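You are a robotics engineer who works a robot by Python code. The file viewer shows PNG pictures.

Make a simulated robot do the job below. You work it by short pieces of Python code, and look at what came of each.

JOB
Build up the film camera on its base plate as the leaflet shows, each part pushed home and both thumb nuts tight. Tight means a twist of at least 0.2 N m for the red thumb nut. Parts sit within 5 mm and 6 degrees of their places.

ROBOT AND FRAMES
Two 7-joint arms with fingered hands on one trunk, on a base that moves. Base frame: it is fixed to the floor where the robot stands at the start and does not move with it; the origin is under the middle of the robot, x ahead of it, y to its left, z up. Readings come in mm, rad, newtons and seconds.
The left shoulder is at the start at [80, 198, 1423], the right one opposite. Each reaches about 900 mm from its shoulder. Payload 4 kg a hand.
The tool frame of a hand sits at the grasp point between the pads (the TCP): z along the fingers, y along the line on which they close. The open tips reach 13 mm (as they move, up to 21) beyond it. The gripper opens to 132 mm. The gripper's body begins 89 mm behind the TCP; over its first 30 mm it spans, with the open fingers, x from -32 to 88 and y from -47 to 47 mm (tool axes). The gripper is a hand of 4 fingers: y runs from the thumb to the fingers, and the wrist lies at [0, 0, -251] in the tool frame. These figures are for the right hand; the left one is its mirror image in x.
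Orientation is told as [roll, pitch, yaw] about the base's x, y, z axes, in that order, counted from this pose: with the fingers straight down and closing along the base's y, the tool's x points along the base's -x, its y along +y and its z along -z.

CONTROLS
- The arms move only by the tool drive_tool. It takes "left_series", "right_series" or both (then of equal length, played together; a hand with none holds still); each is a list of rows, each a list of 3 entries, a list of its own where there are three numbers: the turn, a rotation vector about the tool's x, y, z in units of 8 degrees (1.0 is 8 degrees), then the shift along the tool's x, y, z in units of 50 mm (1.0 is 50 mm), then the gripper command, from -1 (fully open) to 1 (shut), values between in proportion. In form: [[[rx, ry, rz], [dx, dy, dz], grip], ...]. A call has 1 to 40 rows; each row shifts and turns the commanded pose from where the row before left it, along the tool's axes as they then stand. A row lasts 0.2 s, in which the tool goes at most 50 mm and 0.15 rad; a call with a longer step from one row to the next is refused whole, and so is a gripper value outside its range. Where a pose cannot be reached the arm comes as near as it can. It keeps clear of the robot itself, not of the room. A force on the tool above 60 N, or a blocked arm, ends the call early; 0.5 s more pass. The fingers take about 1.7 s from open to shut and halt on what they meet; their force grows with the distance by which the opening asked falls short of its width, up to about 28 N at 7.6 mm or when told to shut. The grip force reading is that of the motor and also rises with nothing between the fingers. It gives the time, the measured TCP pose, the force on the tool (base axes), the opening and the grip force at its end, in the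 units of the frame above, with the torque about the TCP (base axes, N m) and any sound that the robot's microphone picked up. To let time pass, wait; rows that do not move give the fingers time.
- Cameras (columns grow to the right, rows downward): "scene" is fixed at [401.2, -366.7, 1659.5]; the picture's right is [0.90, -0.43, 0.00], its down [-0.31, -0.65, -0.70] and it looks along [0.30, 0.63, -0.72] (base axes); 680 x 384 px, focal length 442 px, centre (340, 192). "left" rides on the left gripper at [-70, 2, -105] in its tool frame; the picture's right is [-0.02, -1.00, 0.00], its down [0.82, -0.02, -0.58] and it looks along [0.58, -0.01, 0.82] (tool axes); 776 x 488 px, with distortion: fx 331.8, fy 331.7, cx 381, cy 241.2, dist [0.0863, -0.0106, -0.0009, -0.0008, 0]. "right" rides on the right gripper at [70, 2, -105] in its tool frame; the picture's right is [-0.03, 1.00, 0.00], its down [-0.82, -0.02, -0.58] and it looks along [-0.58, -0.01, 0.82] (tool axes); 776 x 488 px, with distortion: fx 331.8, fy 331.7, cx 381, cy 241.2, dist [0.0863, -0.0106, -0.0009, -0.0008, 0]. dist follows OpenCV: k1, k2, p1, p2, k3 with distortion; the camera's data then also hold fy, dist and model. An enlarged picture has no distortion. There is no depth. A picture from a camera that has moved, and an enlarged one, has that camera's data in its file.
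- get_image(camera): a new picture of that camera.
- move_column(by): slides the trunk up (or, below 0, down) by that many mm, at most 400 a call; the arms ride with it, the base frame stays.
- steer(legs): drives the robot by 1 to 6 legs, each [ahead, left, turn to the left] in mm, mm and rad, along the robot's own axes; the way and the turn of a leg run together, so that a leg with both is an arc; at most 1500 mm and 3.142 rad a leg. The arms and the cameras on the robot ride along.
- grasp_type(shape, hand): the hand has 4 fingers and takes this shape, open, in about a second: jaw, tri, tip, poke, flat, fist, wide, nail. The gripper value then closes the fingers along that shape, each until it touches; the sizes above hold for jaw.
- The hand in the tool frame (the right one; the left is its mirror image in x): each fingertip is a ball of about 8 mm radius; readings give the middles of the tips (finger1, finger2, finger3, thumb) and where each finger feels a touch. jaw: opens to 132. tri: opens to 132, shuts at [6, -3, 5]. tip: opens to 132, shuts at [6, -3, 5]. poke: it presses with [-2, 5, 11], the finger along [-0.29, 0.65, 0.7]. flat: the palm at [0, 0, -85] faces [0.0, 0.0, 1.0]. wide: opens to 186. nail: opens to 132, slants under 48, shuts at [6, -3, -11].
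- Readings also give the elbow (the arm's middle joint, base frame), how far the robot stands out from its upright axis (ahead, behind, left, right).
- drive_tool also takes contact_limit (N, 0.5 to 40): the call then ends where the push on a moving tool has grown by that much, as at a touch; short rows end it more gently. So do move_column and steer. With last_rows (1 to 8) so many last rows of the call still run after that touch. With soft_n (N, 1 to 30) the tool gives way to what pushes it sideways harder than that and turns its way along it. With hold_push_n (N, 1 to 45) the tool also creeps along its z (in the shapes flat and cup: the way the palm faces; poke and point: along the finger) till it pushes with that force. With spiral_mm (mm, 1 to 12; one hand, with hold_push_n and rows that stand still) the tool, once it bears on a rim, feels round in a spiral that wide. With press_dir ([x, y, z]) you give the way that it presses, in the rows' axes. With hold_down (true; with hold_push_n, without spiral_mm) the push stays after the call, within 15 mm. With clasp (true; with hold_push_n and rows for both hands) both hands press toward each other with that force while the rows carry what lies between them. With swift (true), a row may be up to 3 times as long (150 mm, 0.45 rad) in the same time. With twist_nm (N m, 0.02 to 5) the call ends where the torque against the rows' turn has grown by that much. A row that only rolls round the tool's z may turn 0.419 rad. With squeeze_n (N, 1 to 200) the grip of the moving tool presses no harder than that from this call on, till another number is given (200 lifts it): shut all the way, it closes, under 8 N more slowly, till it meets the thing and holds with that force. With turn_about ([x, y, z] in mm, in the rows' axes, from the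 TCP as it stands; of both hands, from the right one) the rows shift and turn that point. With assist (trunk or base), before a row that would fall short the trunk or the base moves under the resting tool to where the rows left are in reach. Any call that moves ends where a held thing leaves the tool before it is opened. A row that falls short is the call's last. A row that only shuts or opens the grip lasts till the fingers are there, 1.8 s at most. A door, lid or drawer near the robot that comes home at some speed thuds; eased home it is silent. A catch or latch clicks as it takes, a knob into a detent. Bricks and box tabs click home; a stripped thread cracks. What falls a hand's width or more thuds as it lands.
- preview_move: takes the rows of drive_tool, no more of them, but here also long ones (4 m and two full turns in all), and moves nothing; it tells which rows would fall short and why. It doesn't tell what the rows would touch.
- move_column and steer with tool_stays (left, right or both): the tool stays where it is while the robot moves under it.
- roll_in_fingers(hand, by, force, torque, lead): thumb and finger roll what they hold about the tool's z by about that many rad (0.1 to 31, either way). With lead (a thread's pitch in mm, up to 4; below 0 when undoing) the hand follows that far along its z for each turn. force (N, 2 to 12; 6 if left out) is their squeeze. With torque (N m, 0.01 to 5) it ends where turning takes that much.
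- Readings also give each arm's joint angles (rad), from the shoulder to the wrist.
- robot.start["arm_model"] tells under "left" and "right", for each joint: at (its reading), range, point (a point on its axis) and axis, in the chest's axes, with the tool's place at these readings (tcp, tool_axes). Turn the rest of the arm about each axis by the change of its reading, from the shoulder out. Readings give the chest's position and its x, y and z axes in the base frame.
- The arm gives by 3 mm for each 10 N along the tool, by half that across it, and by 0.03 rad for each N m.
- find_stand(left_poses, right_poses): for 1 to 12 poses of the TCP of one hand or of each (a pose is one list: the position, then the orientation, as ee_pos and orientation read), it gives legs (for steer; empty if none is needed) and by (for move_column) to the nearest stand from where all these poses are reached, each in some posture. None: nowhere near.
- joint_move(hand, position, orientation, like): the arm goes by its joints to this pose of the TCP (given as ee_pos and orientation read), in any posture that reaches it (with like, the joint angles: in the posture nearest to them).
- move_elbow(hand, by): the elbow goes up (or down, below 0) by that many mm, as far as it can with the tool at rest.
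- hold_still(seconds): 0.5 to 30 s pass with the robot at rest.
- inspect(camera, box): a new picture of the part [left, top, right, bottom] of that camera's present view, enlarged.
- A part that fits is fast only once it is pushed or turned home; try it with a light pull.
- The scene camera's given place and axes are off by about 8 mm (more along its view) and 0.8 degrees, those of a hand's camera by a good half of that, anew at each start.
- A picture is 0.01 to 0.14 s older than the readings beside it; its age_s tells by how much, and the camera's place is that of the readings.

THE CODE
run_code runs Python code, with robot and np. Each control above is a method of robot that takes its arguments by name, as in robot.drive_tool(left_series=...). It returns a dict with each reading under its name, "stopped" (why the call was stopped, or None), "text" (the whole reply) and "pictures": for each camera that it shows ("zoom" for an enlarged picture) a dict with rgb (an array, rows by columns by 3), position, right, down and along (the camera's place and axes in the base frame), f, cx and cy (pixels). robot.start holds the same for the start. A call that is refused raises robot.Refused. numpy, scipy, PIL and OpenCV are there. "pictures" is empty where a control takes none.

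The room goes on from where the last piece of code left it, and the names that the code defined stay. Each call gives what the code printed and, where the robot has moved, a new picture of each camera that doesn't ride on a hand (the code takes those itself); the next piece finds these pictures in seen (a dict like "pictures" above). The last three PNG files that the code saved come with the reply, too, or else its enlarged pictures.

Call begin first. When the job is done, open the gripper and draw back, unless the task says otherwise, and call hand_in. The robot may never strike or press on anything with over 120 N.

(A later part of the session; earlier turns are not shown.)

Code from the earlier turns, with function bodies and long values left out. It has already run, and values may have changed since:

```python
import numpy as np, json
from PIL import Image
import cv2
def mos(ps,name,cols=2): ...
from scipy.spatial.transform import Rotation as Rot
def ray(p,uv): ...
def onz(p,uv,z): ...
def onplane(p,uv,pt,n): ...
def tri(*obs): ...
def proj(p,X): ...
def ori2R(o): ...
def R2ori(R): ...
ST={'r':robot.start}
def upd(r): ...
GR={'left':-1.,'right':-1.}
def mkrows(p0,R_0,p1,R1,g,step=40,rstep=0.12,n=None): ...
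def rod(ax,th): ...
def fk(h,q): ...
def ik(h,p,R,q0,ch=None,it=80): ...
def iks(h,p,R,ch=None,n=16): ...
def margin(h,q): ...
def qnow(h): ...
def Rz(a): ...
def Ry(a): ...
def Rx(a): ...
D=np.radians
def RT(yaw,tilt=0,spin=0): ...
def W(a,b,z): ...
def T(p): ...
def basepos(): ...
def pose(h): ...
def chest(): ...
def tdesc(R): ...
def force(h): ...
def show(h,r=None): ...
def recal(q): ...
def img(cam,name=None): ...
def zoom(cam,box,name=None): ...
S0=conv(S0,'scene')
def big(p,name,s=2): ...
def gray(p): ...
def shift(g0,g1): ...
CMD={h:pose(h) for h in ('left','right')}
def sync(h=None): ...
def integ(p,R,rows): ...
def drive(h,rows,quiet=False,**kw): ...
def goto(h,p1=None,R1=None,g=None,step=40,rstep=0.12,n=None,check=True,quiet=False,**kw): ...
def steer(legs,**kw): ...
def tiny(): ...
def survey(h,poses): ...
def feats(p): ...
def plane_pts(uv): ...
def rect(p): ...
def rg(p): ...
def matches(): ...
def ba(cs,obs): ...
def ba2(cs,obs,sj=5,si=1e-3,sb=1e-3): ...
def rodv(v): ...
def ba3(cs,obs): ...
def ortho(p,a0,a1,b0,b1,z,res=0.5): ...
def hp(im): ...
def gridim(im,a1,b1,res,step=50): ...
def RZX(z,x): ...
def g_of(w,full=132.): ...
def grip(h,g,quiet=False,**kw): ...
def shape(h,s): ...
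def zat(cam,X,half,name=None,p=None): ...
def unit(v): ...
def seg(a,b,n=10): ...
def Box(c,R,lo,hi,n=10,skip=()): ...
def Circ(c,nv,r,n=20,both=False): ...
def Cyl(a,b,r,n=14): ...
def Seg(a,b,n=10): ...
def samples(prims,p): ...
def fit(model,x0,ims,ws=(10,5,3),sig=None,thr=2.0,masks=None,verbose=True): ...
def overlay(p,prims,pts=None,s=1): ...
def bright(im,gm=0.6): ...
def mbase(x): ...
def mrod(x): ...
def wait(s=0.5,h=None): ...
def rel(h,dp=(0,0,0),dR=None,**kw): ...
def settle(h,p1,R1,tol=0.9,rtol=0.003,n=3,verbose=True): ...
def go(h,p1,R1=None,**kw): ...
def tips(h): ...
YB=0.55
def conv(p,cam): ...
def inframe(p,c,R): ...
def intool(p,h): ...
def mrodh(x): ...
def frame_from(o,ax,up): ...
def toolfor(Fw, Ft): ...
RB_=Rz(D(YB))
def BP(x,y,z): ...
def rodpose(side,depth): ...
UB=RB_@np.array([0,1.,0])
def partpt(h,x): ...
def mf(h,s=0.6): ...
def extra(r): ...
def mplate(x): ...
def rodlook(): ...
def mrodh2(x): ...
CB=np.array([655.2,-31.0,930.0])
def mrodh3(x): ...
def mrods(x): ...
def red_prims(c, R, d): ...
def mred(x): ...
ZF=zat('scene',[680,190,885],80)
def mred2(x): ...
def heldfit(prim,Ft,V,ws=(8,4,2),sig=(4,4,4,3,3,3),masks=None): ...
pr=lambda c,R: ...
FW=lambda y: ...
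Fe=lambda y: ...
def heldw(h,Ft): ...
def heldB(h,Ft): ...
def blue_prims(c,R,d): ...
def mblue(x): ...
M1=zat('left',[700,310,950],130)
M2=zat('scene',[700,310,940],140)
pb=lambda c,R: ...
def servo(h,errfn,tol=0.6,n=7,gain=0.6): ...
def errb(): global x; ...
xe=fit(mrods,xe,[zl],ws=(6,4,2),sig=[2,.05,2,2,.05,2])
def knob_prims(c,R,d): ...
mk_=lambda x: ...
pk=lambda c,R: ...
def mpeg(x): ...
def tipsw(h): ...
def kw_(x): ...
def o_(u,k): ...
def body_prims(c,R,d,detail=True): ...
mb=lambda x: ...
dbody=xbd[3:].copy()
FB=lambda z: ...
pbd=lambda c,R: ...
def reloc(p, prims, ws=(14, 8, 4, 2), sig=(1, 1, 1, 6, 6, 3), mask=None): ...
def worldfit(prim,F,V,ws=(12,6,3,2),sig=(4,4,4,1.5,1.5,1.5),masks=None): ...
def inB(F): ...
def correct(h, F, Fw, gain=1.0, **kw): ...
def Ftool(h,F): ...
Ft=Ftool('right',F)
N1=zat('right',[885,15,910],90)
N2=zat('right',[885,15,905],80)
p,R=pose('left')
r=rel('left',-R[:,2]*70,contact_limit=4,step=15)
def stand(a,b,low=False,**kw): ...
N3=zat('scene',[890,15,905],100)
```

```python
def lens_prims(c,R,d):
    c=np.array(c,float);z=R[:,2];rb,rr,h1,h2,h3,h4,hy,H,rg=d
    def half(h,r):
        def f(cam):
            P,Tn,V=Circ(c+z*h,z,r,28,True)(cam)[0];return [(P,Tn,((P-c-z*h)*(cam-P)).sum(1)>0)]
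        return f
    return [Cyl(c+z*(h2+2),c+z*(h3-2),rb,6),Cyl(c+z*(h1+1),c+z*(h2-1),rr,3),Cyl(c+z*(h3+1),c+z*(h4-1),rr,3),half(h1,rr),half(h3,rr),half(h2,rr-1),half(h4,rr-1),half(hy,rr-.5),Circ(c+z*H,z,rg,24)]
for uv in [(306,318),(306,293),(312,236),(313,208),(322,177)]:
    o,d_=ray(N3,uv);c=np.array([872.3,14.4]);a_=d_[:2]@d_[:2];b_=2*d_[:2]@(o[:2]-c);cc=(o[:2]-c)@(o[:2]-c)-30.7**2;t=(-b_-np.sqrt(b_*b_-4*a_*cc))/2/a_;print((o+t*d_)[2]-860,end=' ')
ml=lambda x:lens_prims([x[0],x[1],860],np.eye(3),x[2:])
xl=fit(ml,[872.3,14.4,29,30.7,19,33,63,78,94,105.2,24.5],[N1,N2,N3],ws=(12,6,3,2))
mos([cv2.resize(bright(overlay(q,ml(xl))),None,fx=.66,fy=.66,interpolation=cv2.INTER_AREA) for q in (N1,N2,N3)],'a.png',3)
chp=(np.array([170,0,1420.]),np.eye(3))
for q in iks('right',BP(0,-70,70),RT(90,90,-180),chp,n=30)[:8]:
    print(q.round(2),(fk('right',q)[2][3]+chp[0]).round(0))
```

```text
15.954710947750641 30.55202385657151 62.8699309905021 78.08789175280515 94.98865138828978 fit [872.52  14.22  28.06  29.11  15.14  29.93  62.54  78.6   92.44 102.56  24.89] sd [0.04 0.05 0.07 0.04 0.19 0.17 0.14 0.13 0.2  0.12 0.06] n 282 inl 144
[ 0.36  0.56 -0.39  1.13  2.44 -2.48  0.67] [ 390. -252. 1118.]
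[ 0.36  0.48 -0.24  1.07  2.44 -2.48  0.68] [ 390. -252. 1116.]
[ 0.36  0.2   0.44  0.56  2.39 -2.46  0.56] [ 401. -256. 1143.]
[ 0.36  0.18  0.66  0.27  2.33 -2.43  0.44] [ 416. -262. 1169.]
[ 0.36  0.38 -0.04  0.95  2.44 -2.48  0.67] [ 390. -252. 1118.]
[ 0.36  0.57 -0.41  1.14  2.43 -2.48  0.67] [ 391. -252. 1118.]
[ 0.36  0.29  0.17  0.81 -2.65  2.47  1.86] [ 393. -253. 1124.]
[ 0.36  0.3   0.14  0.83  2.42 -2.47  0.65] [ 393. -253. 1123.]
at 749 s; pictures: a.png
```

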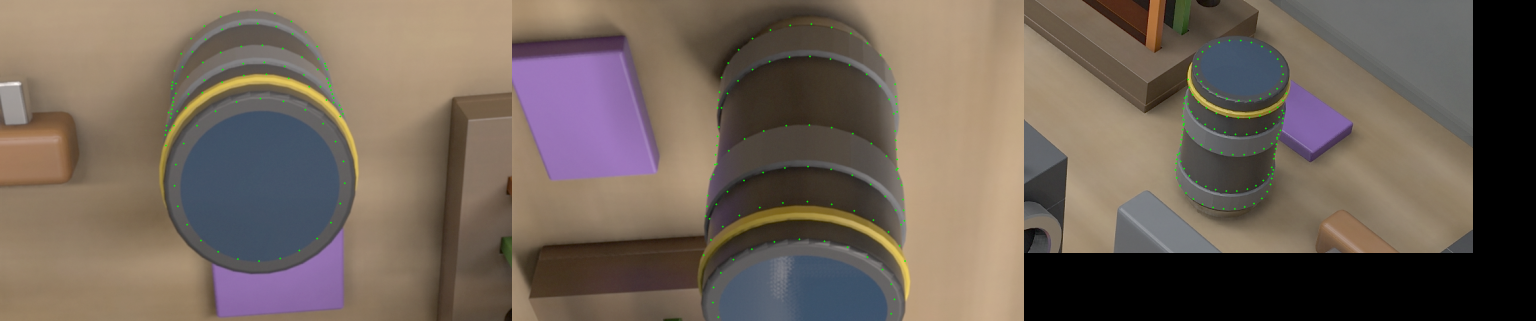

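```python
cL=np.array([xl[0],xl[1],860.]);dl=xl[2:].copy();pln=lambda c,R:lens_prims(c,R,dl)
Rg=RT(0,0,0);pg=cL+[0,0,50+5]
goto('right',pg+[0,0,110],Rg,g=g_of(72),quiet=True)
go('right',pg+[0,0,75],Rg)
r=rel('right',[0,0,-75],contact_limit=3,step=8);assert not r['stopped']
settle('right',pg,Rg,tol=0.8,n=4)
r=grip('right',1,squeeze_n=7);print(r.get('right_touch'))
tch=r.get('right_touch');assert all(t is not None and np.hypot(t[0],t[1])>24 for t in tch)
r=grip('right',1,squeeze_n=24);print(r.get('right_touch'))
wait();p,R=pose('right');Ft0=(R.T@(cL-p),R.T);print(Ft0[0])
rel('right',[0,0,30],step=8);print(mf('right'),ST['r'].get('right_touch'))
zat('scene',pg+[0,0,30],110,'a.png')
```

```text
R t 754.4 p [872.3  15.8 989.9] z[-0.001, 0.001, -1.0] y[0.007, 1.0, 0.001] F [ 0.2 -0.9  0. ] M [ 0.02 -0.03 -0.02] op 71.7 gf 0.0 q [-0.12  0.51  0.67  0.5   2.44  2.08  0.99] el [ 566.  -27. 1245.] 
R t 757.8 p [874.4  13.8 913.8] z[-0.001, 0.001, -1.0] y[0.007, 1.0, 0.001] F [ 0.3 -0.8 -0.7] M [-0.02  0.01  0.03] op 71.7 gf 0.0 q [-0.12  0.6   0.42  0.49  2.57  1.82  1.12] el [ 567.  -24. 1224.] 
R t 759.9 p [873.3  14.7 915.1] z[0.007, -0.002, -1.0] y[0.006, 1.0, -0.002] F [ 0.3 -0.2 -0.7] M [ 0.03  0.01 -0.02] op 71.7 gf 0.0 q [-0.12  0.6   0.42  0.49  2.57  1.82  1.13] el [ 571.  -19. 1222.] 
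R t 761.6 p [873.2  14.6 915. ] z[0.007, -0.003, -1.0] y[0.006, 1.0, -0.003] F [-1.1  0.2 -0.6] M [-0.01  0.01  0.  ] op 42.6 gf 6.5 q [-0.12  0.6   0.42  0.49  2.57  1.82  1.13] el [ 571.  -19. 1222.] 
[[15.9, 23.6, 4.5], [-13.6, 21.5, 4.9], [-16.0, -21.6, 4.6], [14.8, -26.0, 4.2]]
R t 762.2 p [874.2  13.4 915.5] z[0.005, -0.003, -1.0] y[0.006, 1.0, -0.003] F [ 0.4 -0.4 -0.5] M [-0.02  0.03 -0.02] op 40.1 gf 24.2 q [-0.12  0.6   0.42  0.49  2.56  1.82  1.13] el [ 571.  -19. 1222.] 
[[16.2, 22.8, 4.8], [-15.2, 20.5, 5.6], [-15.9, -22.0, 4.1], [15.8, -24.6, 5.4]]
[ 1.82  1.28 55.39]
R t 764.0 p [874.2  14.8 945.5] z[0.005, -0.006, -1.0] y[0.006, 1.0, -0.006] F [ 0.4 -0.1 -3.6] M [-0.06  0.02  0.02] op 40.1 gf 23.9 q [-0.12  0.55  0.53  0.52  2.5   1.94  1.07] el [ 566.  -22. 1227.] 
[-0.18  0.09 -3.18] [[15.5, 22.7, 4.8], [-14.7, 20.9, 5.3], [-16.1, -21.9, 4.0], [16.4, -24.1, 5.1]]
at 765 s; pictures: scene, a.png
```

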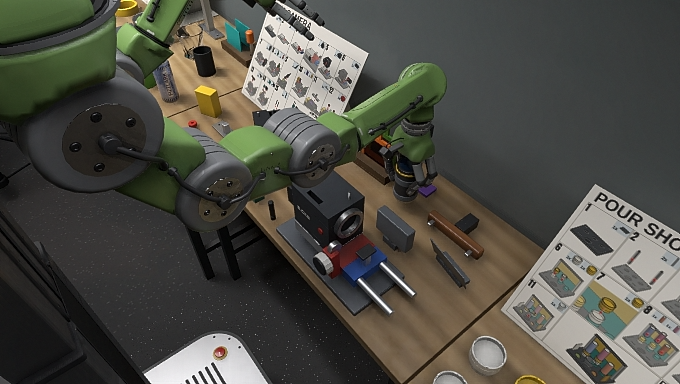

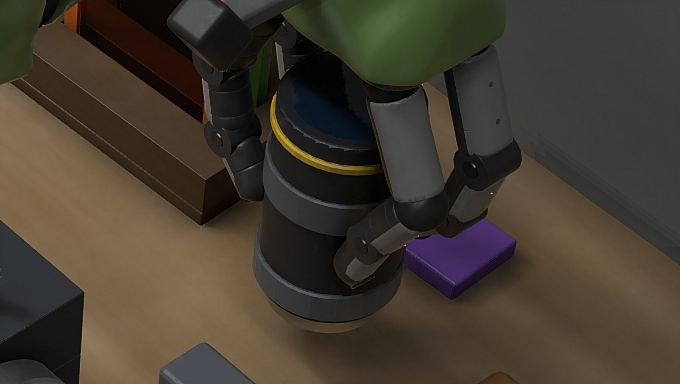

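```python
rel('right',[-10,0,120],step=25,quiet=True)
goto('right',[830,-30,1180],RT(0,20,0),quiet=True)
stand(140,-60)
def pathrows(h,path):
    p,R=CMD[h];rows=[]
    for p1,R1 in path:
        rr=mkrows(p,R,p1,R1,GR[h],step=60,rstep=0.2);rows+=rr;p,R=integ(p,R,rr)
    return rows
def simpath(h,path,n=8):
    p,R=CMD[h];q=qnow(h);c,Rc=chest()
    for p1,R1 in path:
        rv=Rot.from_matrix(R1@R.T).as_rotvec();em=0
        for t in np.linspace(0,1,n+1)[1:]:
            q,e=ik(h,p+t*(np.array(p1)-p),rodv(rv*t)@R,q);em=max(em,e)
        p,R=np.array(p1,float),R1;print('  sim',p,q.round(2),'el',(Rc@fk(h,q)[2][3]+c).round(0),'err %.3f'%em)
def prev(h,path):
    simpath(h,path);rows=pathrows(h,path);print(len(rows),robot.preview_move(**{h+'_series':rows})['text'].split('\n')[0][:300])
path=[([720,-240,1140],RT(0,55,-90)),([720,-240,1050],RT(0,100,-180)),([700,-200,1040],RT(45,97,-180)),([655,-140,1030],RT(90,90,-180))]
prev('right',path);tiny()
```

```text
base [132.77 -57.22  -0.48] None chest [ 140.5   -59.71 1421.3 ]
  sim [ 720. -240. 1140.] [-0.07 -0.68  1.23  1.53  2.71  1.33 -0.32] el [ 231. -257. 1166.] err 0.000
  sim [ 720. -240. 1050.] [-0.08 -0.17 -0.12  1.72  0.12  0.37  1.26] el [ 176. -261. 1084.] err 0.001
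  sim [ 700. -200. 1040.] [ 0.36  0.03 -0.09  1.51 -1.78  1.39  2.56] el [ 245. -269. 1083.] err 0.001
  sim [ 655. -140. 1030.] [ 0.29  0.47 -0.14  1.05 -2.52  2.37  2.05] el [ 375. -306. 1124.] err 0.000
26 every row is in reach
at 770 s; pictures: scene, t.png
```

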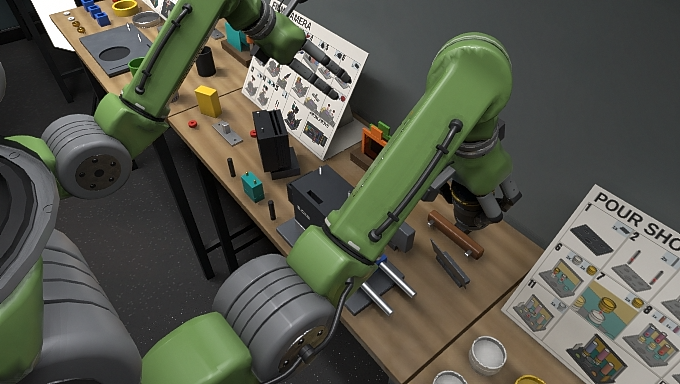

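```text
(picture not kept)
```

```python
for p_,R_ in path:
    r=goto('right',p_,R_,quiet=True);assert not r['stopped']
RING=BP(0,-11,69.8)
FL=lambda y:(BP(0,y,69.8),RB_@Rx(D(90)))
def lenstool(Ft,y):
    # lens axis (its z) along -UB, the camera on top
    Rn=RT(90+YB,90,-180);ax=Rn@Ft[1][:,2];dR=rodv(np.cross(ax,-UB));Rn=dR@Rn
    return BP(0,y,69.8)-Rn@Ft[0],Rn
p1,R1=lenstool(Ft0,-30);go('right',p1,R1,step=15)
goto('left',[665,-10,1160],RT(-10,35,0));wait()
zl=zat('left',RING+[0,-25,0],75);zs=zat('scene',RING+[0,-25,0],90)
BODY=body_prims(BP(0,0.3,0),RB_,dbody)
reloc(zl,BODY);reloc(zs,BODY,ws=(5,3,2))
F=worldfit(pln,heldw('right',Ft0),[zl,zs],sig=(4,4,4,2,.01,2));print(RB_.T@(F[0]-CB),RB_.T@F[1][:,2])
mos([bright(overlay(q,pln(*F)+BODY)) for q in (zl,zs)],'a.png')
```

```text
R t 784.7 p [ 654.8 -115.  1001.2] z[-0.021, 1.0, -0.007] y[1.0, 0.021, 0.004] F [ 0.2 -0.8 -3.5] M [ 0.02 -0.03 -0.01] op 39.9 gf 24.1 q [ 0.24  0.49 -0.11  0.88 -2.5   2.3   1.97] el [ 389. -297. 1132.] 
L t 787.0 p [ 665.7   -9.7 1160.2] z[0.563, -0.098, -0.821] y[0.17, 0.985, -0.002] F [ 0.2 -0.6 -0.5] M [ 0.03  0.01 -0.01] op 131.9 gf 0.1 q [-0.38 -0.56  1.47  1.35  0.56 -2.03  2.42] el [ 281.  116. 1201.] 
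fit [ 0.55  0.42 -0.94  1.08 -3.51 -3.35] sd [0.77 0.75 0.74 3.31 3.13 1.93] n 30 inl 17
fit [ 0.3  -0.25 -0.37  0.43 -0.34 -2.6 ] sd [0.8  0.91 0.68 1.   0.95 1.32] n 97 inl 90
fit [-1.74  1.41  1.59  1.89  0.    0.49] sd [0.08 0.09 0.19 0.19 0.01 0.09] n 126 inl 68
[ -2.39 -27.54  74.14] [ 0.01 -1.   -0.03]
at 787 s; pictures: scene, a.png
```

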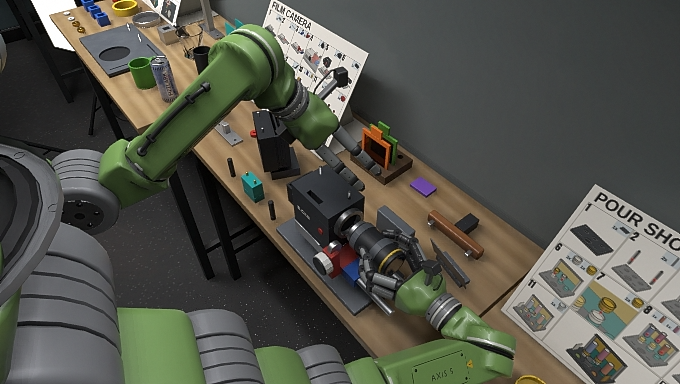

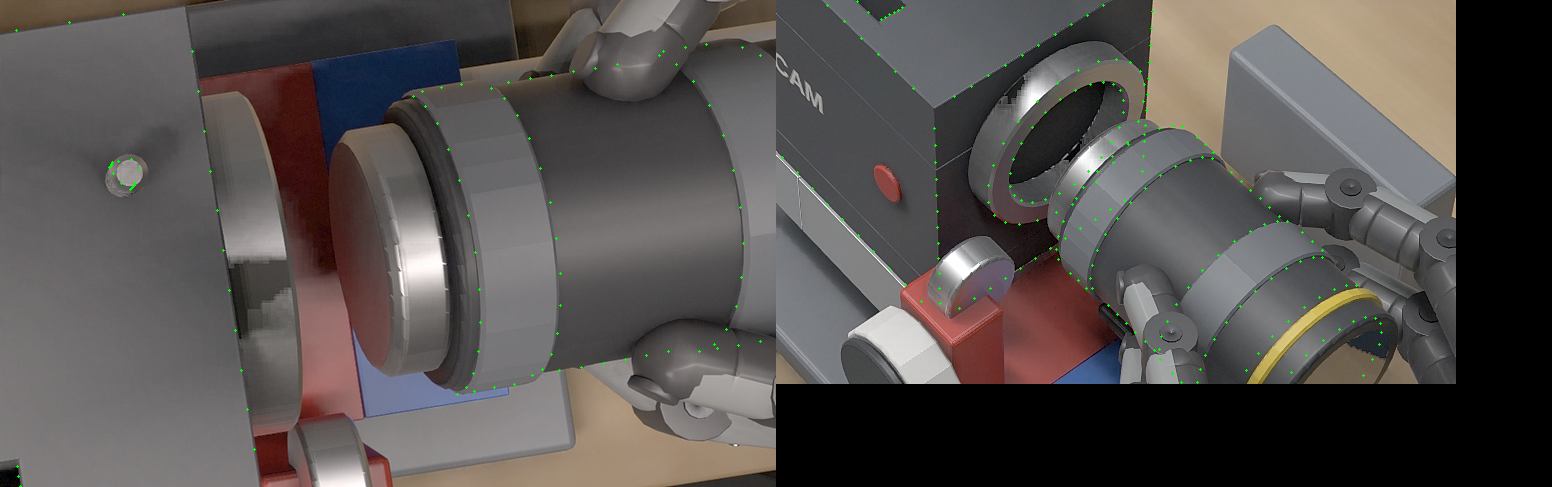

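```python
def pln2(c,R):
    c=np.array(c,float);z=R[:,2]
    return lens_prims(c,R,dl)[:8]+[Cyl(c+z*2,c+z*8,23.5,6),Circ(c,-z,22,24)]
def lenserr(F): return RB_.T@(F[0]-CB)-[0,0,69.8],RB_.T@F[1][:,2]
F=worldfit(pln2,F,[zl,zs],ws=(6,3,2),sig=(4,4,4,2,.01,2));print(lenserr(F))
for i in range(3):
    Ft=Ftool('right',F);dR=rodv(np.cross(F[1][:,2],-UB))
    correct('right',F,(BP(0,-17,69.8),dR@F[1]),step=3);wait()
    zl=zat('left',RING+[0,-15,0],75);zs=zat('scene',RING+[0,-20,0],90)
    reloc(zl,BODY,ws=(8,4,2));reloc(zs,BODY,ws=(5,3,2))
    F=worldfit(pln2,heldw('right',Ft),[zl,zs],ws=(8,4,2),sig=(4,4,4,1,.01,1));e=lenserr(F);print(e)
    if abs(e[0][0])<0.8 and abs(e[0][2])<0.8:break
Ft=Ftool('right',F)
mos([bright(overlay(q,pln2(*F)+BODY)) for q in (zl,zs)],'a.png')
```

```text
fit [-0.15  0.11  0.21 -0.04  0.   -0.07] sd [0.06 0.06 0.14 0.15 0.01 0.09] n 141 inl 82
(array([ -2.54, -27.43,   4.55]), array([ 0.01, -1.  , -0.03]))
fit [ 0.63  0.34 -1.27  0.02 -3.73 -3.09] sd [0.72 0.77 0.46 2.99 3.17 1.68] n 34 inl 22
fit [ 0.34 -0.31 -0.36  0.47 -0.4  -2.35] sd [0.8  0.9  0.68 1.   0.95 1.25] n 100 inl 91
fit [ 0.82  0.85 -0.72 -0.62 -0.   -0.  ] sd [0.07 0.07 0.15 0.14 0.01 0.08] n 154 inl 92
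(array([  1.9 , -17.72,  -2.56]), array([ 0.  , -1.  ,  0.01]))
fit [ 0.33  0.16 -0.71  0.62 -3.62  0.64] sd [0.7  0.74 0.51 2.92 3.07 1.92] n 36 inl 19
fit [ 0.26 -0.21 -0.26  0.34 -0.26 -2.56] sd [0.81 0.92 0.7  1.02 0.97 1.28] n 95 inl 88
fit [-0.89 -0.69  1.86  0.17  0.    0.2 ] sd [0.07 0.07 0.15 0.14 0.01 0.08] n 158 inl 85
(array([ -0.01, -17.51,   0.22]), array([ 0., -1., -0.]))
at 790 s; pictures: scene, a.png
```

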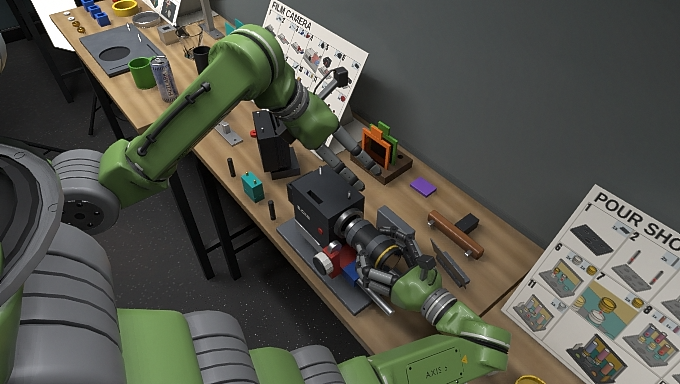

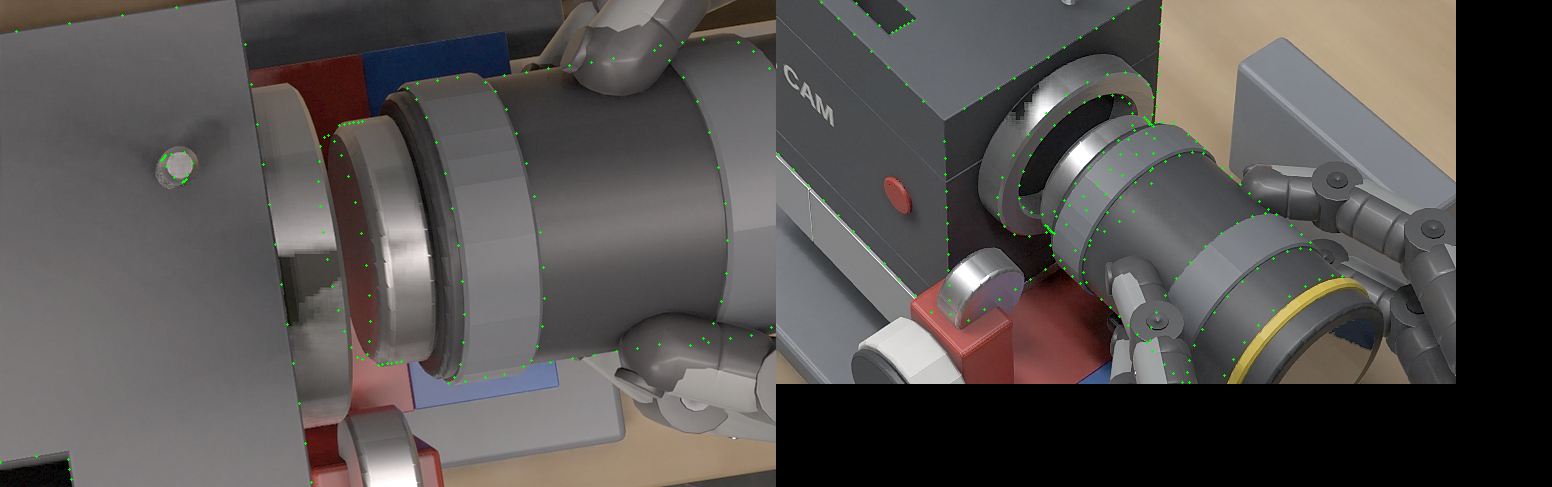

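```python
r=rel('right',UB*24,contact_limit=7,step=2,check=False);print(lenserr(heldw('right',Ft))[0],mf('right'),ST['r'].get('right_touch'))
zl=zat('left',RING+[0,-15,0],75,'a.png')
```

```text
R t 792.7 p [655.9 -93.2 996.6] z[-0.006, 1.0, -0.021] y[1.0, 0.006, 0.001] F [-1.   0.6 -1.2] M [0.08 0.   0.07] op 40.1 gf 23.9 q [ 0.19  0.43 -0.07  0.94 -2.42  2.2   2.08] el [ 376. -288. 1121.] STOP stopped in row 9 (right hand): the force on the tool changed by as much as was asked; the commanded pose now lies on the row's line, as far along as the tool got
[-0.39 -5.08  0.4 ] [-0.72  0.85 -1.72] [[16.1, 24.2, 4.9], [-16.1, 20.9, 4.7], [-15.8, -20.3, 3.7], [16.1, -22.8, 3.7]]
at 793 s; pictures: scene, a.png
```

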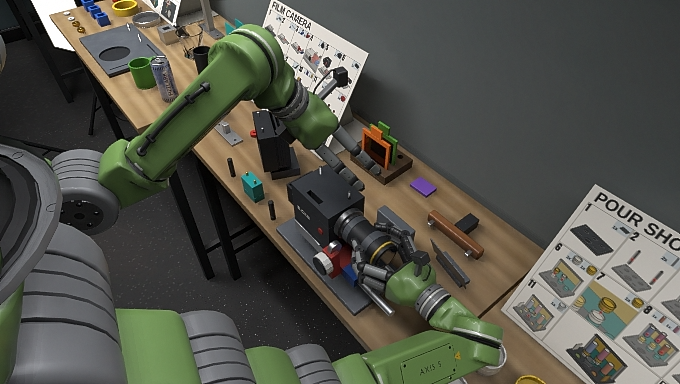

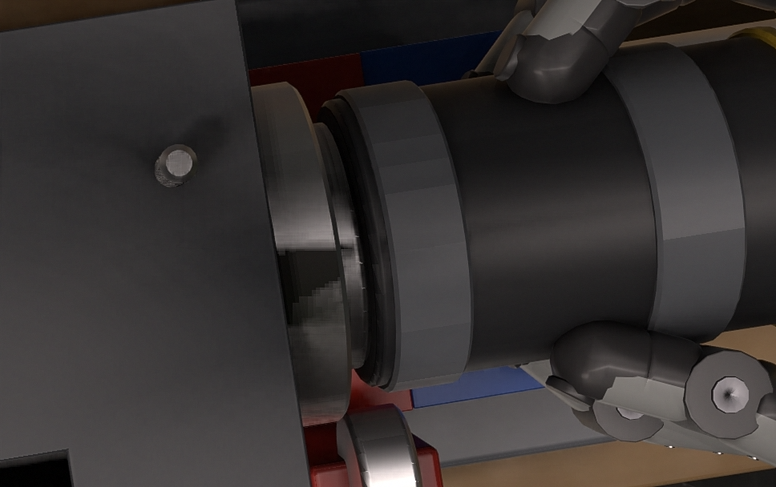

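```python
r=rel('right',UB*10+[0,0,0.5],contact_limit=10,step=1.5,check=False);print(lenserr(heldw('right',Ft))[0],mf('right'),ST['r'].get('right_touch'))
zl=zat('left',RING+[0,-15,0],75,'a.png')
```

```text
R t 795.2 p [656.6 -87.7 998. ] z[-0.008, 1.0, -0.019] y[1.0, 0.008, 0.001] F [-1.5 -6.6 -1.6] M [0.07 0.   0.11] op 40.1 gf 23.9 q [ 0.18  0.42 -0.07  0.94 -2.4   2.17  2.1 ] el [ 377. -286. 1120.] 
   extra: {'heard': 'snap'}
[0.26 0.39 1.91] [-1.   -5.98 -1.62] [[15.5, 24.5, 5.4], [-15.9, 20.8, 4.8], [-15.5, -21.2, 4.5], [16.3, -23.1, 5.0]]
at 796 s; pictures: scene, a.png
```

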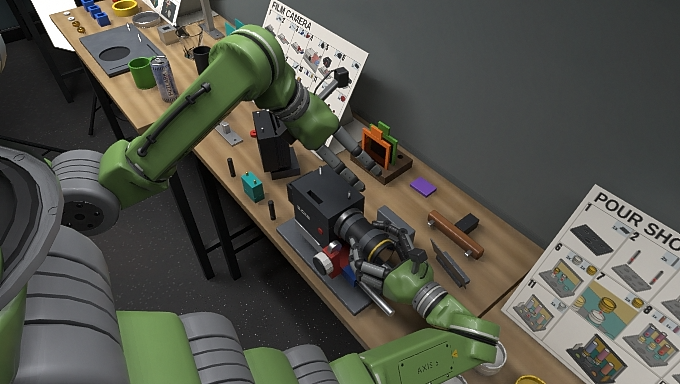

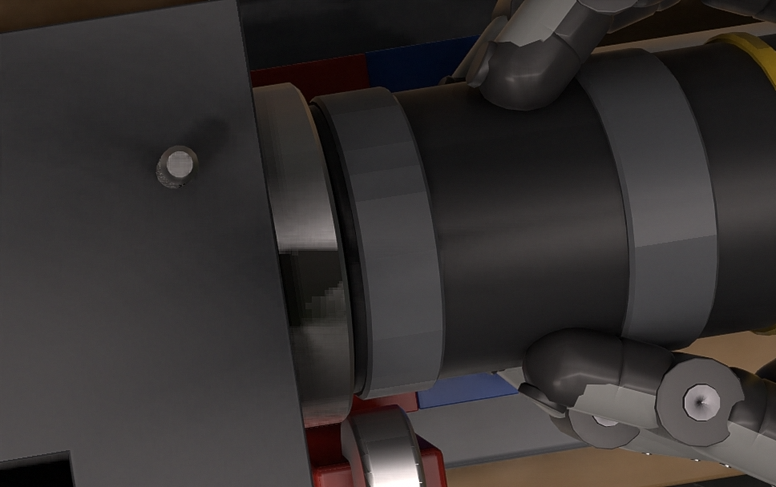

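```python
grip('right',g_of(74),squeeze_n=200,quiet=True);sync('right')
r=rel('right',-UB*75+[0,0,2],contact_limit=5,step=10,quiet=True);assert not r['stopped']
wait();zs=zat('scene',RING+[0,-40,-20],130,'b.png')
goto('left',[700,200,1200],RT(0,40,0),quiet=True)
goto('right',[660,-200,1040],RT(90,90,-180),quiet=True)
for p_,R_ in [([700,-220,1050],RT(45,97,-180)),([720,-240,1060],RT(0,100,-180)),([730,-240,1140],RT(0,55,-90)),([720,-240,1130],RT(0,20,0))]:
    r=goto('right',p_,R_,quiet=True)
show('right')
def matte_prims(c,R,d):
    Lf,y1,y2,y3,w1,w2,z0,z1,z0h,z1h,px,py,ph=d;c=np.array(c,float)
    o=[Box(c,R,[-44,-Lf,-12.7],[44,0,12.7],10),Box(c,R,[-w1,-y2,z0],[w1,-y1,z1],10,skip=((1,0),)),Box(c,R,[-w2,-y3,z0h],[w2,-y2,z1h],10)]
    for s in (-30,30):
        o+=[Circ(c+R@[s,0,0],R[:,1],8,16),Circ(c+R@[s,-Lf,0],-R[:,1],8,16)]
    for s in (-px,px): o+=[Cyl(c+R@[s,-py,z1h+1],c+R@[s,-py,z1h+ph-1],3,4),Circ(c+R@[s,-py,z1h+ph],R[:,2],2,6)]
    return o
mm=lambda x:matte_prims([x[0],x[1],872.7],Rz(D(x[2])),x[3:])
xm=fit(mm,[751.3,296.8,-112.5,76,22.7,56,91.2,52.2,55,22,133,22,135.5,30,77.8,12],[M1,M2,ZF],ws=(14,8,4,2))
mos([bright(overlay(q,mm(xm))) for q in (M1,M2)],'a.png')
```

```text
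R t 816.2 p [ 720.9 -237.3 1129.3] z[0.343, -0.004, -0.939] y[0.003, 1.0, -0.003] F [ 0.6 -0.   0.1] M [ 0.02  0.01 -0.03] op 73.6 gf 0.0 q [-0.05 -0.1   1.22  1.11  2.22  2.39  0.71] el [ 369. -250. 1210.] 
fit [ 752.56  297.06 -112.82   74.31   23.98   56.16   91.82   53.16   55.99   22.05  133.06   24.37  135.78   31.79   78.84   11.69] sd [0.08 0.07 0.05 0.12 0.1  0.12 0.11 0.07 0.06 0.16 0.15 0.18 0.14 0.1  0.15 0.33] n 408 inl 298
at 816 s; pictures: scene, b.png, a.png
```

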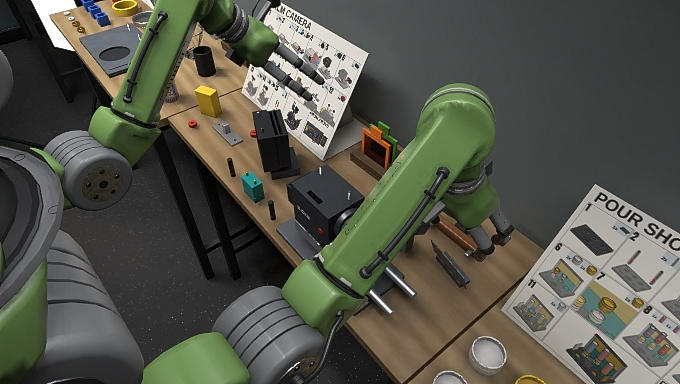

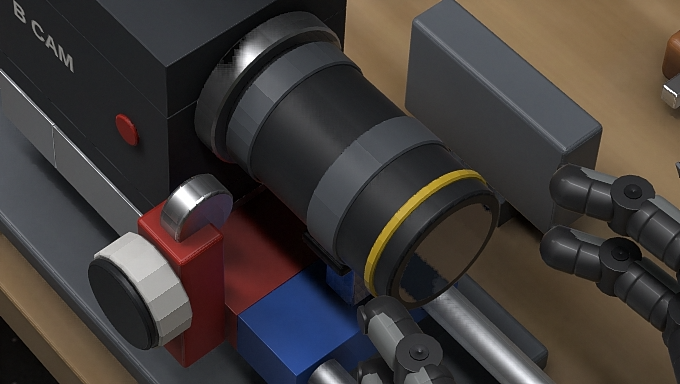

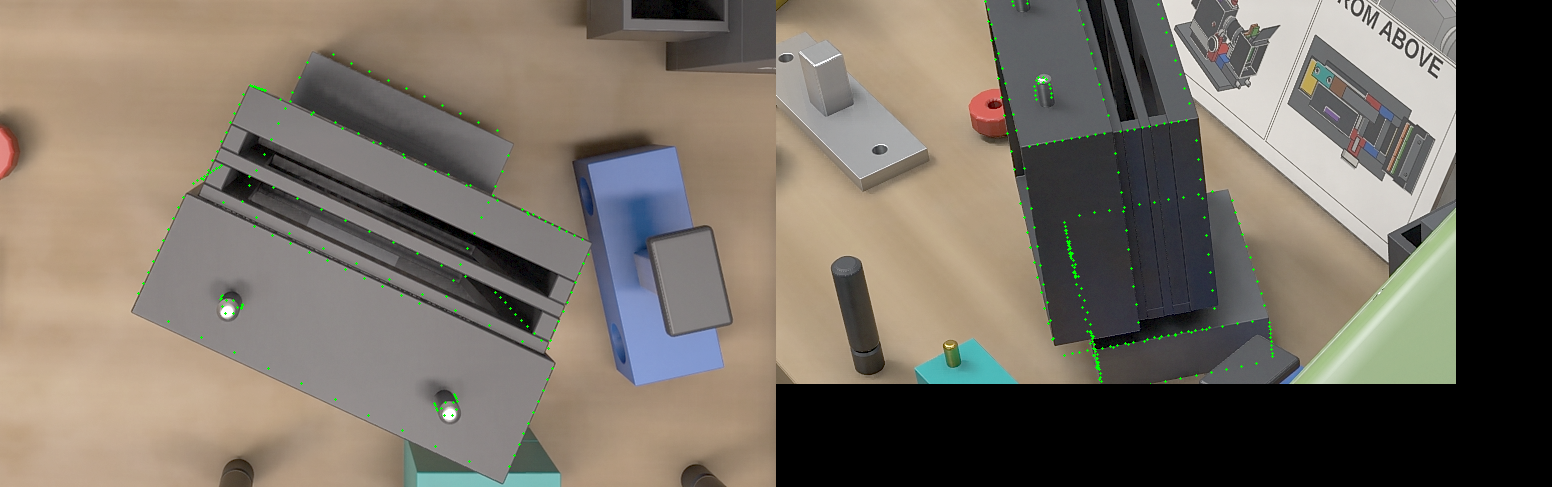

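```python
dm=xm[3:].copy();pm=lambda c,R:matte_prims(c,R,dm)
cM=np.array([xm[0],xm[1],872.7]);RM=Rz(D(xm[2]))
goto('right',[740,-200,1130],RT(0,12,0),g=-1,quiet=True)
goto('left',[740,260,1210],RT(0,40,0),quiet=True)
stand(170,470)
Rg=RT(xm[2]+90,0,0);pg=cM+RM@[0,-57,135-24+5]
go('right',pg+[0,0,70],Rg);wait()
zr=zoom('right',[130,0,630,314]);zs=zat('scene',pg+[0,0,-40],150)
F=worldfit(pm,(cM,RM),[zr,zs],sig=(3,3,.1,.01,.01,2))
mos([bright(overlay(q,pm(*F))) for q in (zr,zs)],'a.png')
```

```text
base [174.71 473.39   0.32] None chest [ 177.45  471.08 1418.2 ]
R t 824.8 p [ 700.9  317.5 1060.4] z[0.0, 0.0, -1.0] y[0.39, 0.921, 0.0] F [-0.1 -0.7  0.5] M [0.01 0.01 0.01] op 131.9 gf 0.0 q [-0.09 -0.09  1.22  0.87  2.02  2.67  0.94] el [ 409.  288. 1216.] 
fit [ 0.33 -0.17 -0.09  0.    0.   -0.26] sd [0.06 0.09 0.07 0.01 0.01 0.07] n 301 inl 182
at 825 s; pictures: scene, a.png
```

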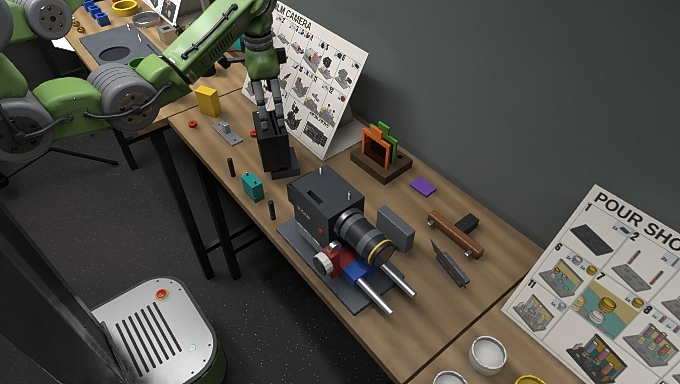

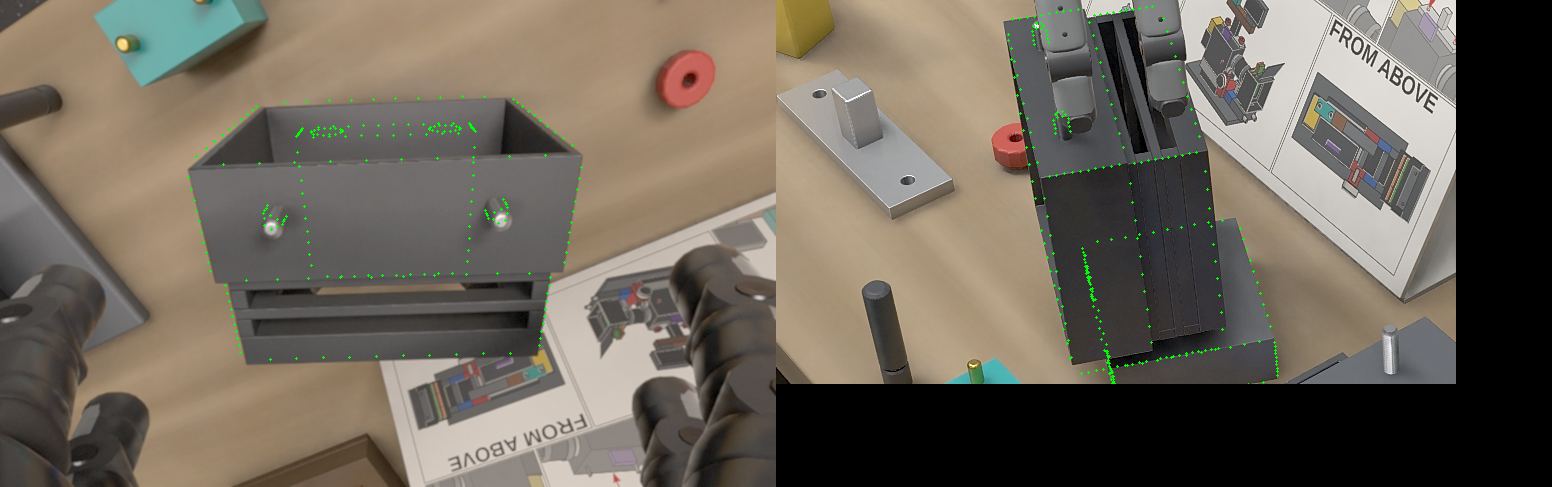

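```python
r=rel('right',[0,0,-70],contact_limit=4,step=8);assert not r['stopped']
settle('right',pg,Rg,n=2)
r=grip('right',1,squeeze_n=200);tch=r.get('right_touch');print(tch);assert all(t is not None and abs(t[1])>49 for t in tch)
wait();Ft0=Ftool('right',F)
r=rel('right',[0,0,25],step=6);print(mf('right'),ST['r'].get('right_touch'))
goto('right',[770,290,1095],step=20,quiet=True)
goto('right',[785,280,1095],RT(90,0,0),quiet=True)
stand(175,-70)
show('right');show('left');print(ST['r'].get('right_touch'))
tiny()
```

```text
R t 828.5 p [699.6 318.  988.5] z[-0.001, -0.002, -1.0] y[0.39, 0.921, -0.002] F [0.6 1.2 0.1] M [-0.01 -0.05  0.02] op 131.9 gf 0.1 q [-0.1  -0.06  0.95  1.    2.22  2.41  1.15] el [ 395.  289. 1181.] 
R t 829.0 p [699.7 319.2 988.4] z[-0.001, -0.002, -1.0] y[0.39, 0.921, -0.002] F [0.7 0.7 0.2] M [ 0.03 -0.03  0.01] op 131.9 gf 0.1 q [-0.1  -0.05  0.94  1.    2.22  2.41  1.15] el [ 397.  290. 1181.] 
R t 830.7 p [699.9 319.6 988.2] z[-0.001, -0.002, -1.0] y[0.39, 0.921, -0.002] F [ 0.  -0.4  0. ] M [ 0.03 -0.06 -0.02] op 108.8 gf 27.8 q [-0.1  -0.05  0.94  1.    2.22  2.41  1.15] el [ 397.  290. 1181.] 
[[18.1, 55.7, 6.8], [-18.0, 52.1, 5.8], [-18.8, -53.2, 5.8], [18.8, -56.4, -19.4]]
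R t 832.7 p [ 699.5  318.4 1014. ] z[-0.003, -0.001, -1.0] y[0.39, 0.921, -0.002] F [ 1.1 -0.1 -3.4] M [ 0.05  0.06 -0.04] op 102.9 gf 27.8 q [-0.09 -0.07  1.04  0.97  2.15  2.51  1.08] el [ 400.  291. 1191.] 
[ 0.08 -0.04 -2.76] [[18.3, 57.4, 5.7], [-17.8, 54.2, 6.1], [-17.9, -52.1, 5.0], [18.9, -55.3, 5.1]]
base [169.77 -65.87  -0.54] None chest [ 171.75  -61.1  1428.  ]
R t 843.2 p [ 779.  -261.2 1094.5] z[0.002, -0.003, -1.0] y[-1.0, 0.017, -0.002] F [-0.3  1.1 -3. ] M [-0.06 -0.01  0.03] op 102.9 gf 28.3 q [-0.01  0.33  1.23  0.27  2.29  2.31 -0.83] el [ 468. -262. 1305.] 
L t 843.2 p [ 771.4  256.5 1213.4] z[0.64, -0.001, -0.768] y[0.0, 1.0, -0.001] F [0.7 0.2 0. ] M [-0.   -0.01 -0.01] op 131.9 gf 0.1 q [ 0.34 -0.24  1.37  1.19  0.88 -2.02  2.  ] el [ 374.  174. 1226.] 
[[17.7, 56.9, 6.3], [-17.4, 53.7, 5.9], [-18.1, -51.7, 5.2], [19.6, -54.8, 5.4]]
at 843 s; pictures: scene, t.png
```

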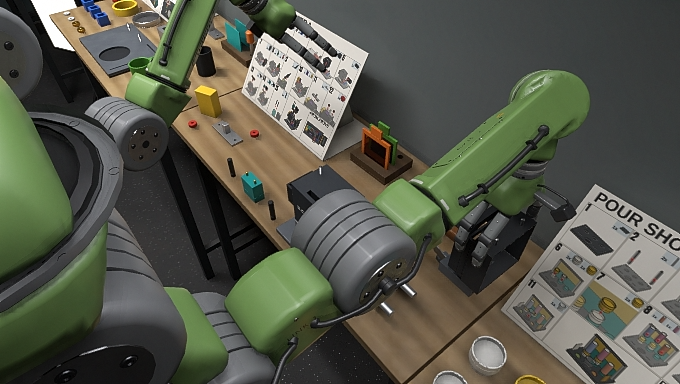

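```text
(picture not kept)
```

```python
print('cups',[onz(S0,uv,z).round(0) for uv,z in [((487,352),895),((470,347),895),((495,337),895),((450,378),895)]])
Fe2=lambda y:(BP(1.0,y,-17.2),RB_@Rx(D(0.5)))
p1,R1=toolfor(Fe2(-170-14),Ft0);print(p1)
goto('right',p1+[0,0,65],R1,step=20,quiet=True)
r=goto('right',p1,R1,step=8,contact_limit=5);settle('right',p1,R1,n=2)
goto('left',[660,170,1170],RT(-20,25,70),quiet=True)
goto('left',[560,60,1120],RT(-45,25,150),quiet=True)
goto('left',[520,-90,975],RT(-45,36,180));wait()
zl=zat('left',BP(0,-185,0),85);zs=zat('scene',BP(0,-220,40),130)
mos([bright(overlay(q,pm(*heldw('right',Ft0))+mrods(xe))) for q in (zl,zs)],'a.png')
```

```text
cups [array([ 717., -354.,  895.]), array([ 701., -329.,  895.]), array([ 751., -345.,  895.]), array([ 631., -344.,  895.])]
[ 658.94 -273.68 1027.78]
R t 848.2 p [ 657.9 -274.8 1028.5] z[-0.001, 0.012, -1.0] y[-1.0, -0.008, 0.001] F [-0.2 -0.7 -3. ] M [-0.02 -0.03 -0.02] op 102.9 gf 28.2 q [ 0.03 -0.34  1.44  0.82  2.18  2.48 -1.01] el [ 357. -267. 1212.] 
R t 849.4 p [ 657.8 -275.  1028.2] z[-0.003, 0.009, -1.0] y[-1.0, -0.009, 0.003] F [ 0.4 -0.1 -2.3] M [-0.04 -0.01  0.01] op 103.0 gf 27.8 q [ 0.02 -0.34  1.44  0.82  2.18  2.48 -1.01] el [ 358. -267. 1209.] 
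L t 854.6 p [ 612.   113.8 1145.2] z[0.384, -0.234, -0.893] y[0.544, -0.724, 0.424] F [1.  0.6 0.5] M [-0.   -0.02 -0.01] op 131.9 gf 0.1 q [ 0.17 -0.7   1.38  1.69  1.4  -2.61  0.22] el [ 275.  132. 1179.] STOP stopped in row 9 (left hand): the arm was blocked (arm near the robot's body); the commanded pose is now the measured one
L t 857.6 p [517.8 -92.1 978. ] z[0.418, -0.417, -0.807] y[-0.708, -0.706, -0.002] F [ 0.2 -0.9  0.2] M [ 0.03  0.01 -0.01] op 131.9 gf 0.1 q [-0.63 -0.63  0.43  2.14  0.55 -1.56 -1.25] el [ 171.  191. 1106.]
at 858 s; pictures: scene, a.png
```

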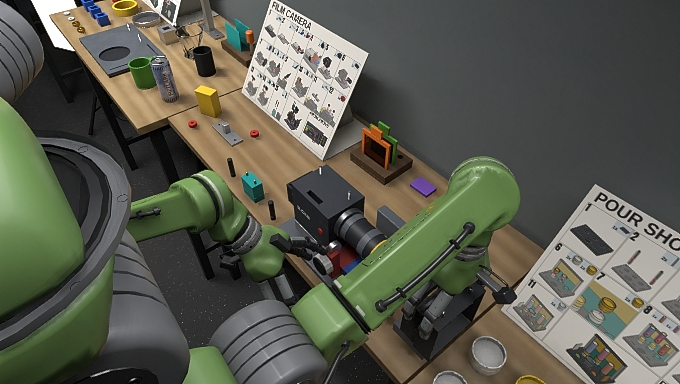

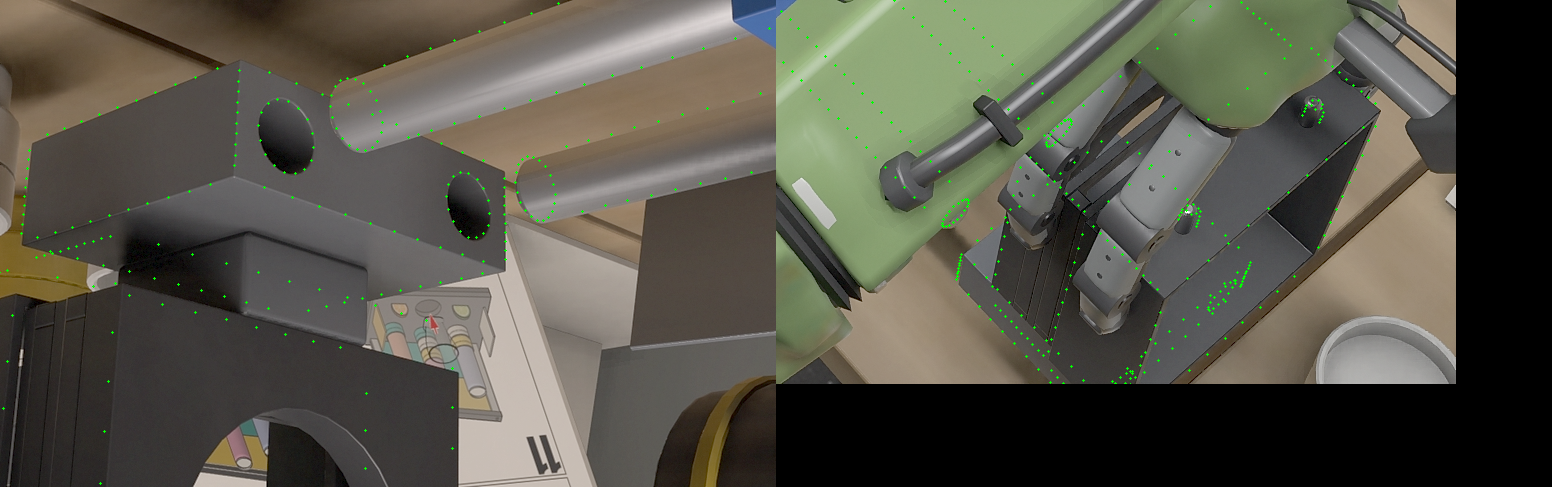

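```python
_goto=goto
def goto(h,*a,**kw):
    r=_goto(h,*a,**kw)
    if r['stopped'] and 'contact_limit' not in kw and 'twist_nm' not in kw and not kw.get('check')==False: raise RuntimeError('stopped: '+r['stopped'][:80])
    return r
foot=lambda c,R:[pm(c,R)[i] for i in (0,3,5)]
zr=zoom('right',[130,60,630,374])
Ft1=heldfit(pm,Ft0,[intool(zr,'right'),intool(zs,'right')],ws=(6,3,2),sig=(2,2,2,.7,.7,.7))
F=worldfit(foot,heldw('right',Ft0),[zl],ws=(6,3,2),sig=(1,1,1,.5,.5,.5));print(inB(F),inB(heldw('right',Ft1)))
xe=fit(mrods,xe,[zl],ws=(6,4,2),sig=[.7,.3,1,.7,.3,1])
Ft=Ftool('right',F)
correct('right',F,Fe(-170-3),step=3);wait()
zl=zat('left',BP(0,-175,-10),70)
F=worldfit(foot,heldw('right',Ft),[zl],ws=(8,4,2),sig=(1,1,1,.3,.3,.3));print(inB(F),inB(Fe(-173)))
Image.fromarray(bright(overlay(zl,foot(*F)+mrods(xe)))).save('a.png')
```

```text
fit [-0.09 -0.06  0.56  0.31  0.14 -0.18] sd [0.09 0.11 0.09 0.05 0.05 0.06] n 249 inl 135
fit [ 0.38 -0.29  0.02 -0.52 -0.62  0.26] sd [0.18 0.19 0.11 0.09 0.08 0.07] n 115 inl 104
(array([   0.07, -186.7 ,  -16.55]), array([-0.01, -0.44,  0.08])) (array([  -0.25, -186.31,  -17.12]), array([ 0.38, -0.14, -0.01]))
fit [ -28.68 -167.89  -16.61   31.93 -168.07  -16.52] sd [0.29 0.27 0.17 0.36 0.26 0.17] n 64 inl 57
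fit [-1.89 -0.91  0.04 -0.06  0.04 -0.01] sd [0.3  0.27 0.15 0.08 0.07 0.09] n 82 inl 75
(array([   2.45, -173.19,  -17.22]), array([ 0.5 , -0.17,  0.01])) (array([   1.62, -173.  ,  -16.56]), array([ 0.5 , -0.09, -0.  ]))
at 860 s; pictures: scene, a.png
```

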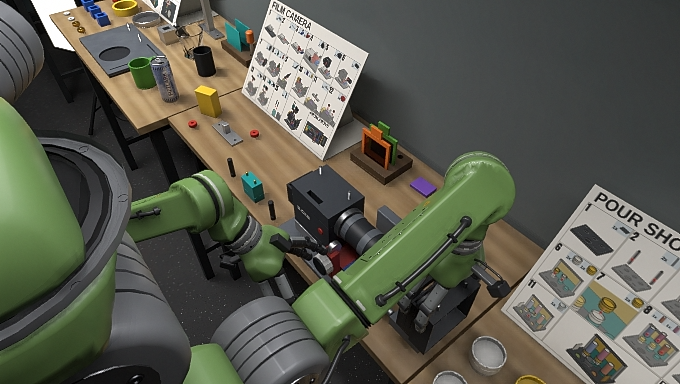

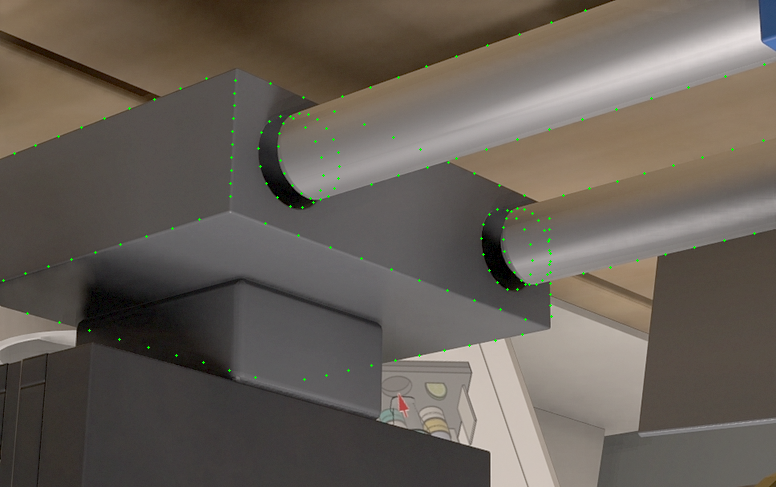

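```python
print(tipsw('left'),force('left'),ST['r'].get('left_touch'))
rel('left',[-22,0,22],step=8,quiet=True)
Ft=Ftool('right',F)
r=rel('right',UB*14+[-0.5,0,0.4],contact_limit=6,step=2,check=False);print(heldB('right',Ft),mf('right'))
if heldB('right',Ft)[1]>-165:
    for i in range(6):
        r=rel('right',UB*18+[-0.15,0,0.25],contact_limit=7,step=3,check=False,quiet=True);print(heldB('right',Ft),force('right'),T(r['right_wrist_torque']))
        if r['stopped']:break
wait()
zl=zat('left',BP(0,-100,20),130,'a.png')
```

```text
[[ 458.71 -135.4   964.29]
 [ 479.28 -155.98  984.48]
 [ 583.84  -51.23  985.5 ]
 [ 562.67  -31.75  964.33]] [-0.68 -0.25 -0.2 ] None
R t 863.3 p [ 658.8 -249.  1028.2] z[-0.007, 0.019, -1.0] y[-1.0, -0.008, 0.007] F [ 0.   0.2 -3.2] M [-0.04 -0.01 -0.02] op 103.0 gf 28.1 q [-0.03 -0.33  1.44  0.79  2.22  2.44 -0.92] el [ 358. -260. 1219.] 
[  -0.87 -159.36  -16.22] [-0.19 -0.07 -2.99]
[   0.74 -141.55  -16.18] [-0.05  0.63 -3.5 ] [-0.06  0.    0.03]
[  -0.03 -122.32  -15.12] [-0.03  0.73 -3.4 ] [-0.08 -0.    0.04]
[  -0.43 -103.45  -15.42] [ 0.71 -0.89 -3.2 ] [-0.   -0.02  0.  ]
[  0.6  -85.87 -15.42] [-0.39 -0.32 -3.6 ] [-0.08  0.01  0.03]
R t 873.2 p [ 660.4 -161.4 1030.1] z[-0.011, 0.006, -1.0] y[-1.0, -0.01, 0.011] F [ 0.2 -2.9 -2.8] M [-0.14  0.01  0.03] op 103.1 gf 27.7 q [-0.25 -0.24  1.36  0.78  2.19  2.47 -0.73] el [ 370. -233. 1215.] STOP stopped in row 7 (right hand): the force on the tool changed by as much as was asked; the commanded pose now lies on the row's line, as far along as the tool got
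[  0.93 -73.28 -15.06] [ 0.22 -2.93 -2.8 ] [-0.14  0.01  0.03]
at 874 s; pictures: scene, a.png
```

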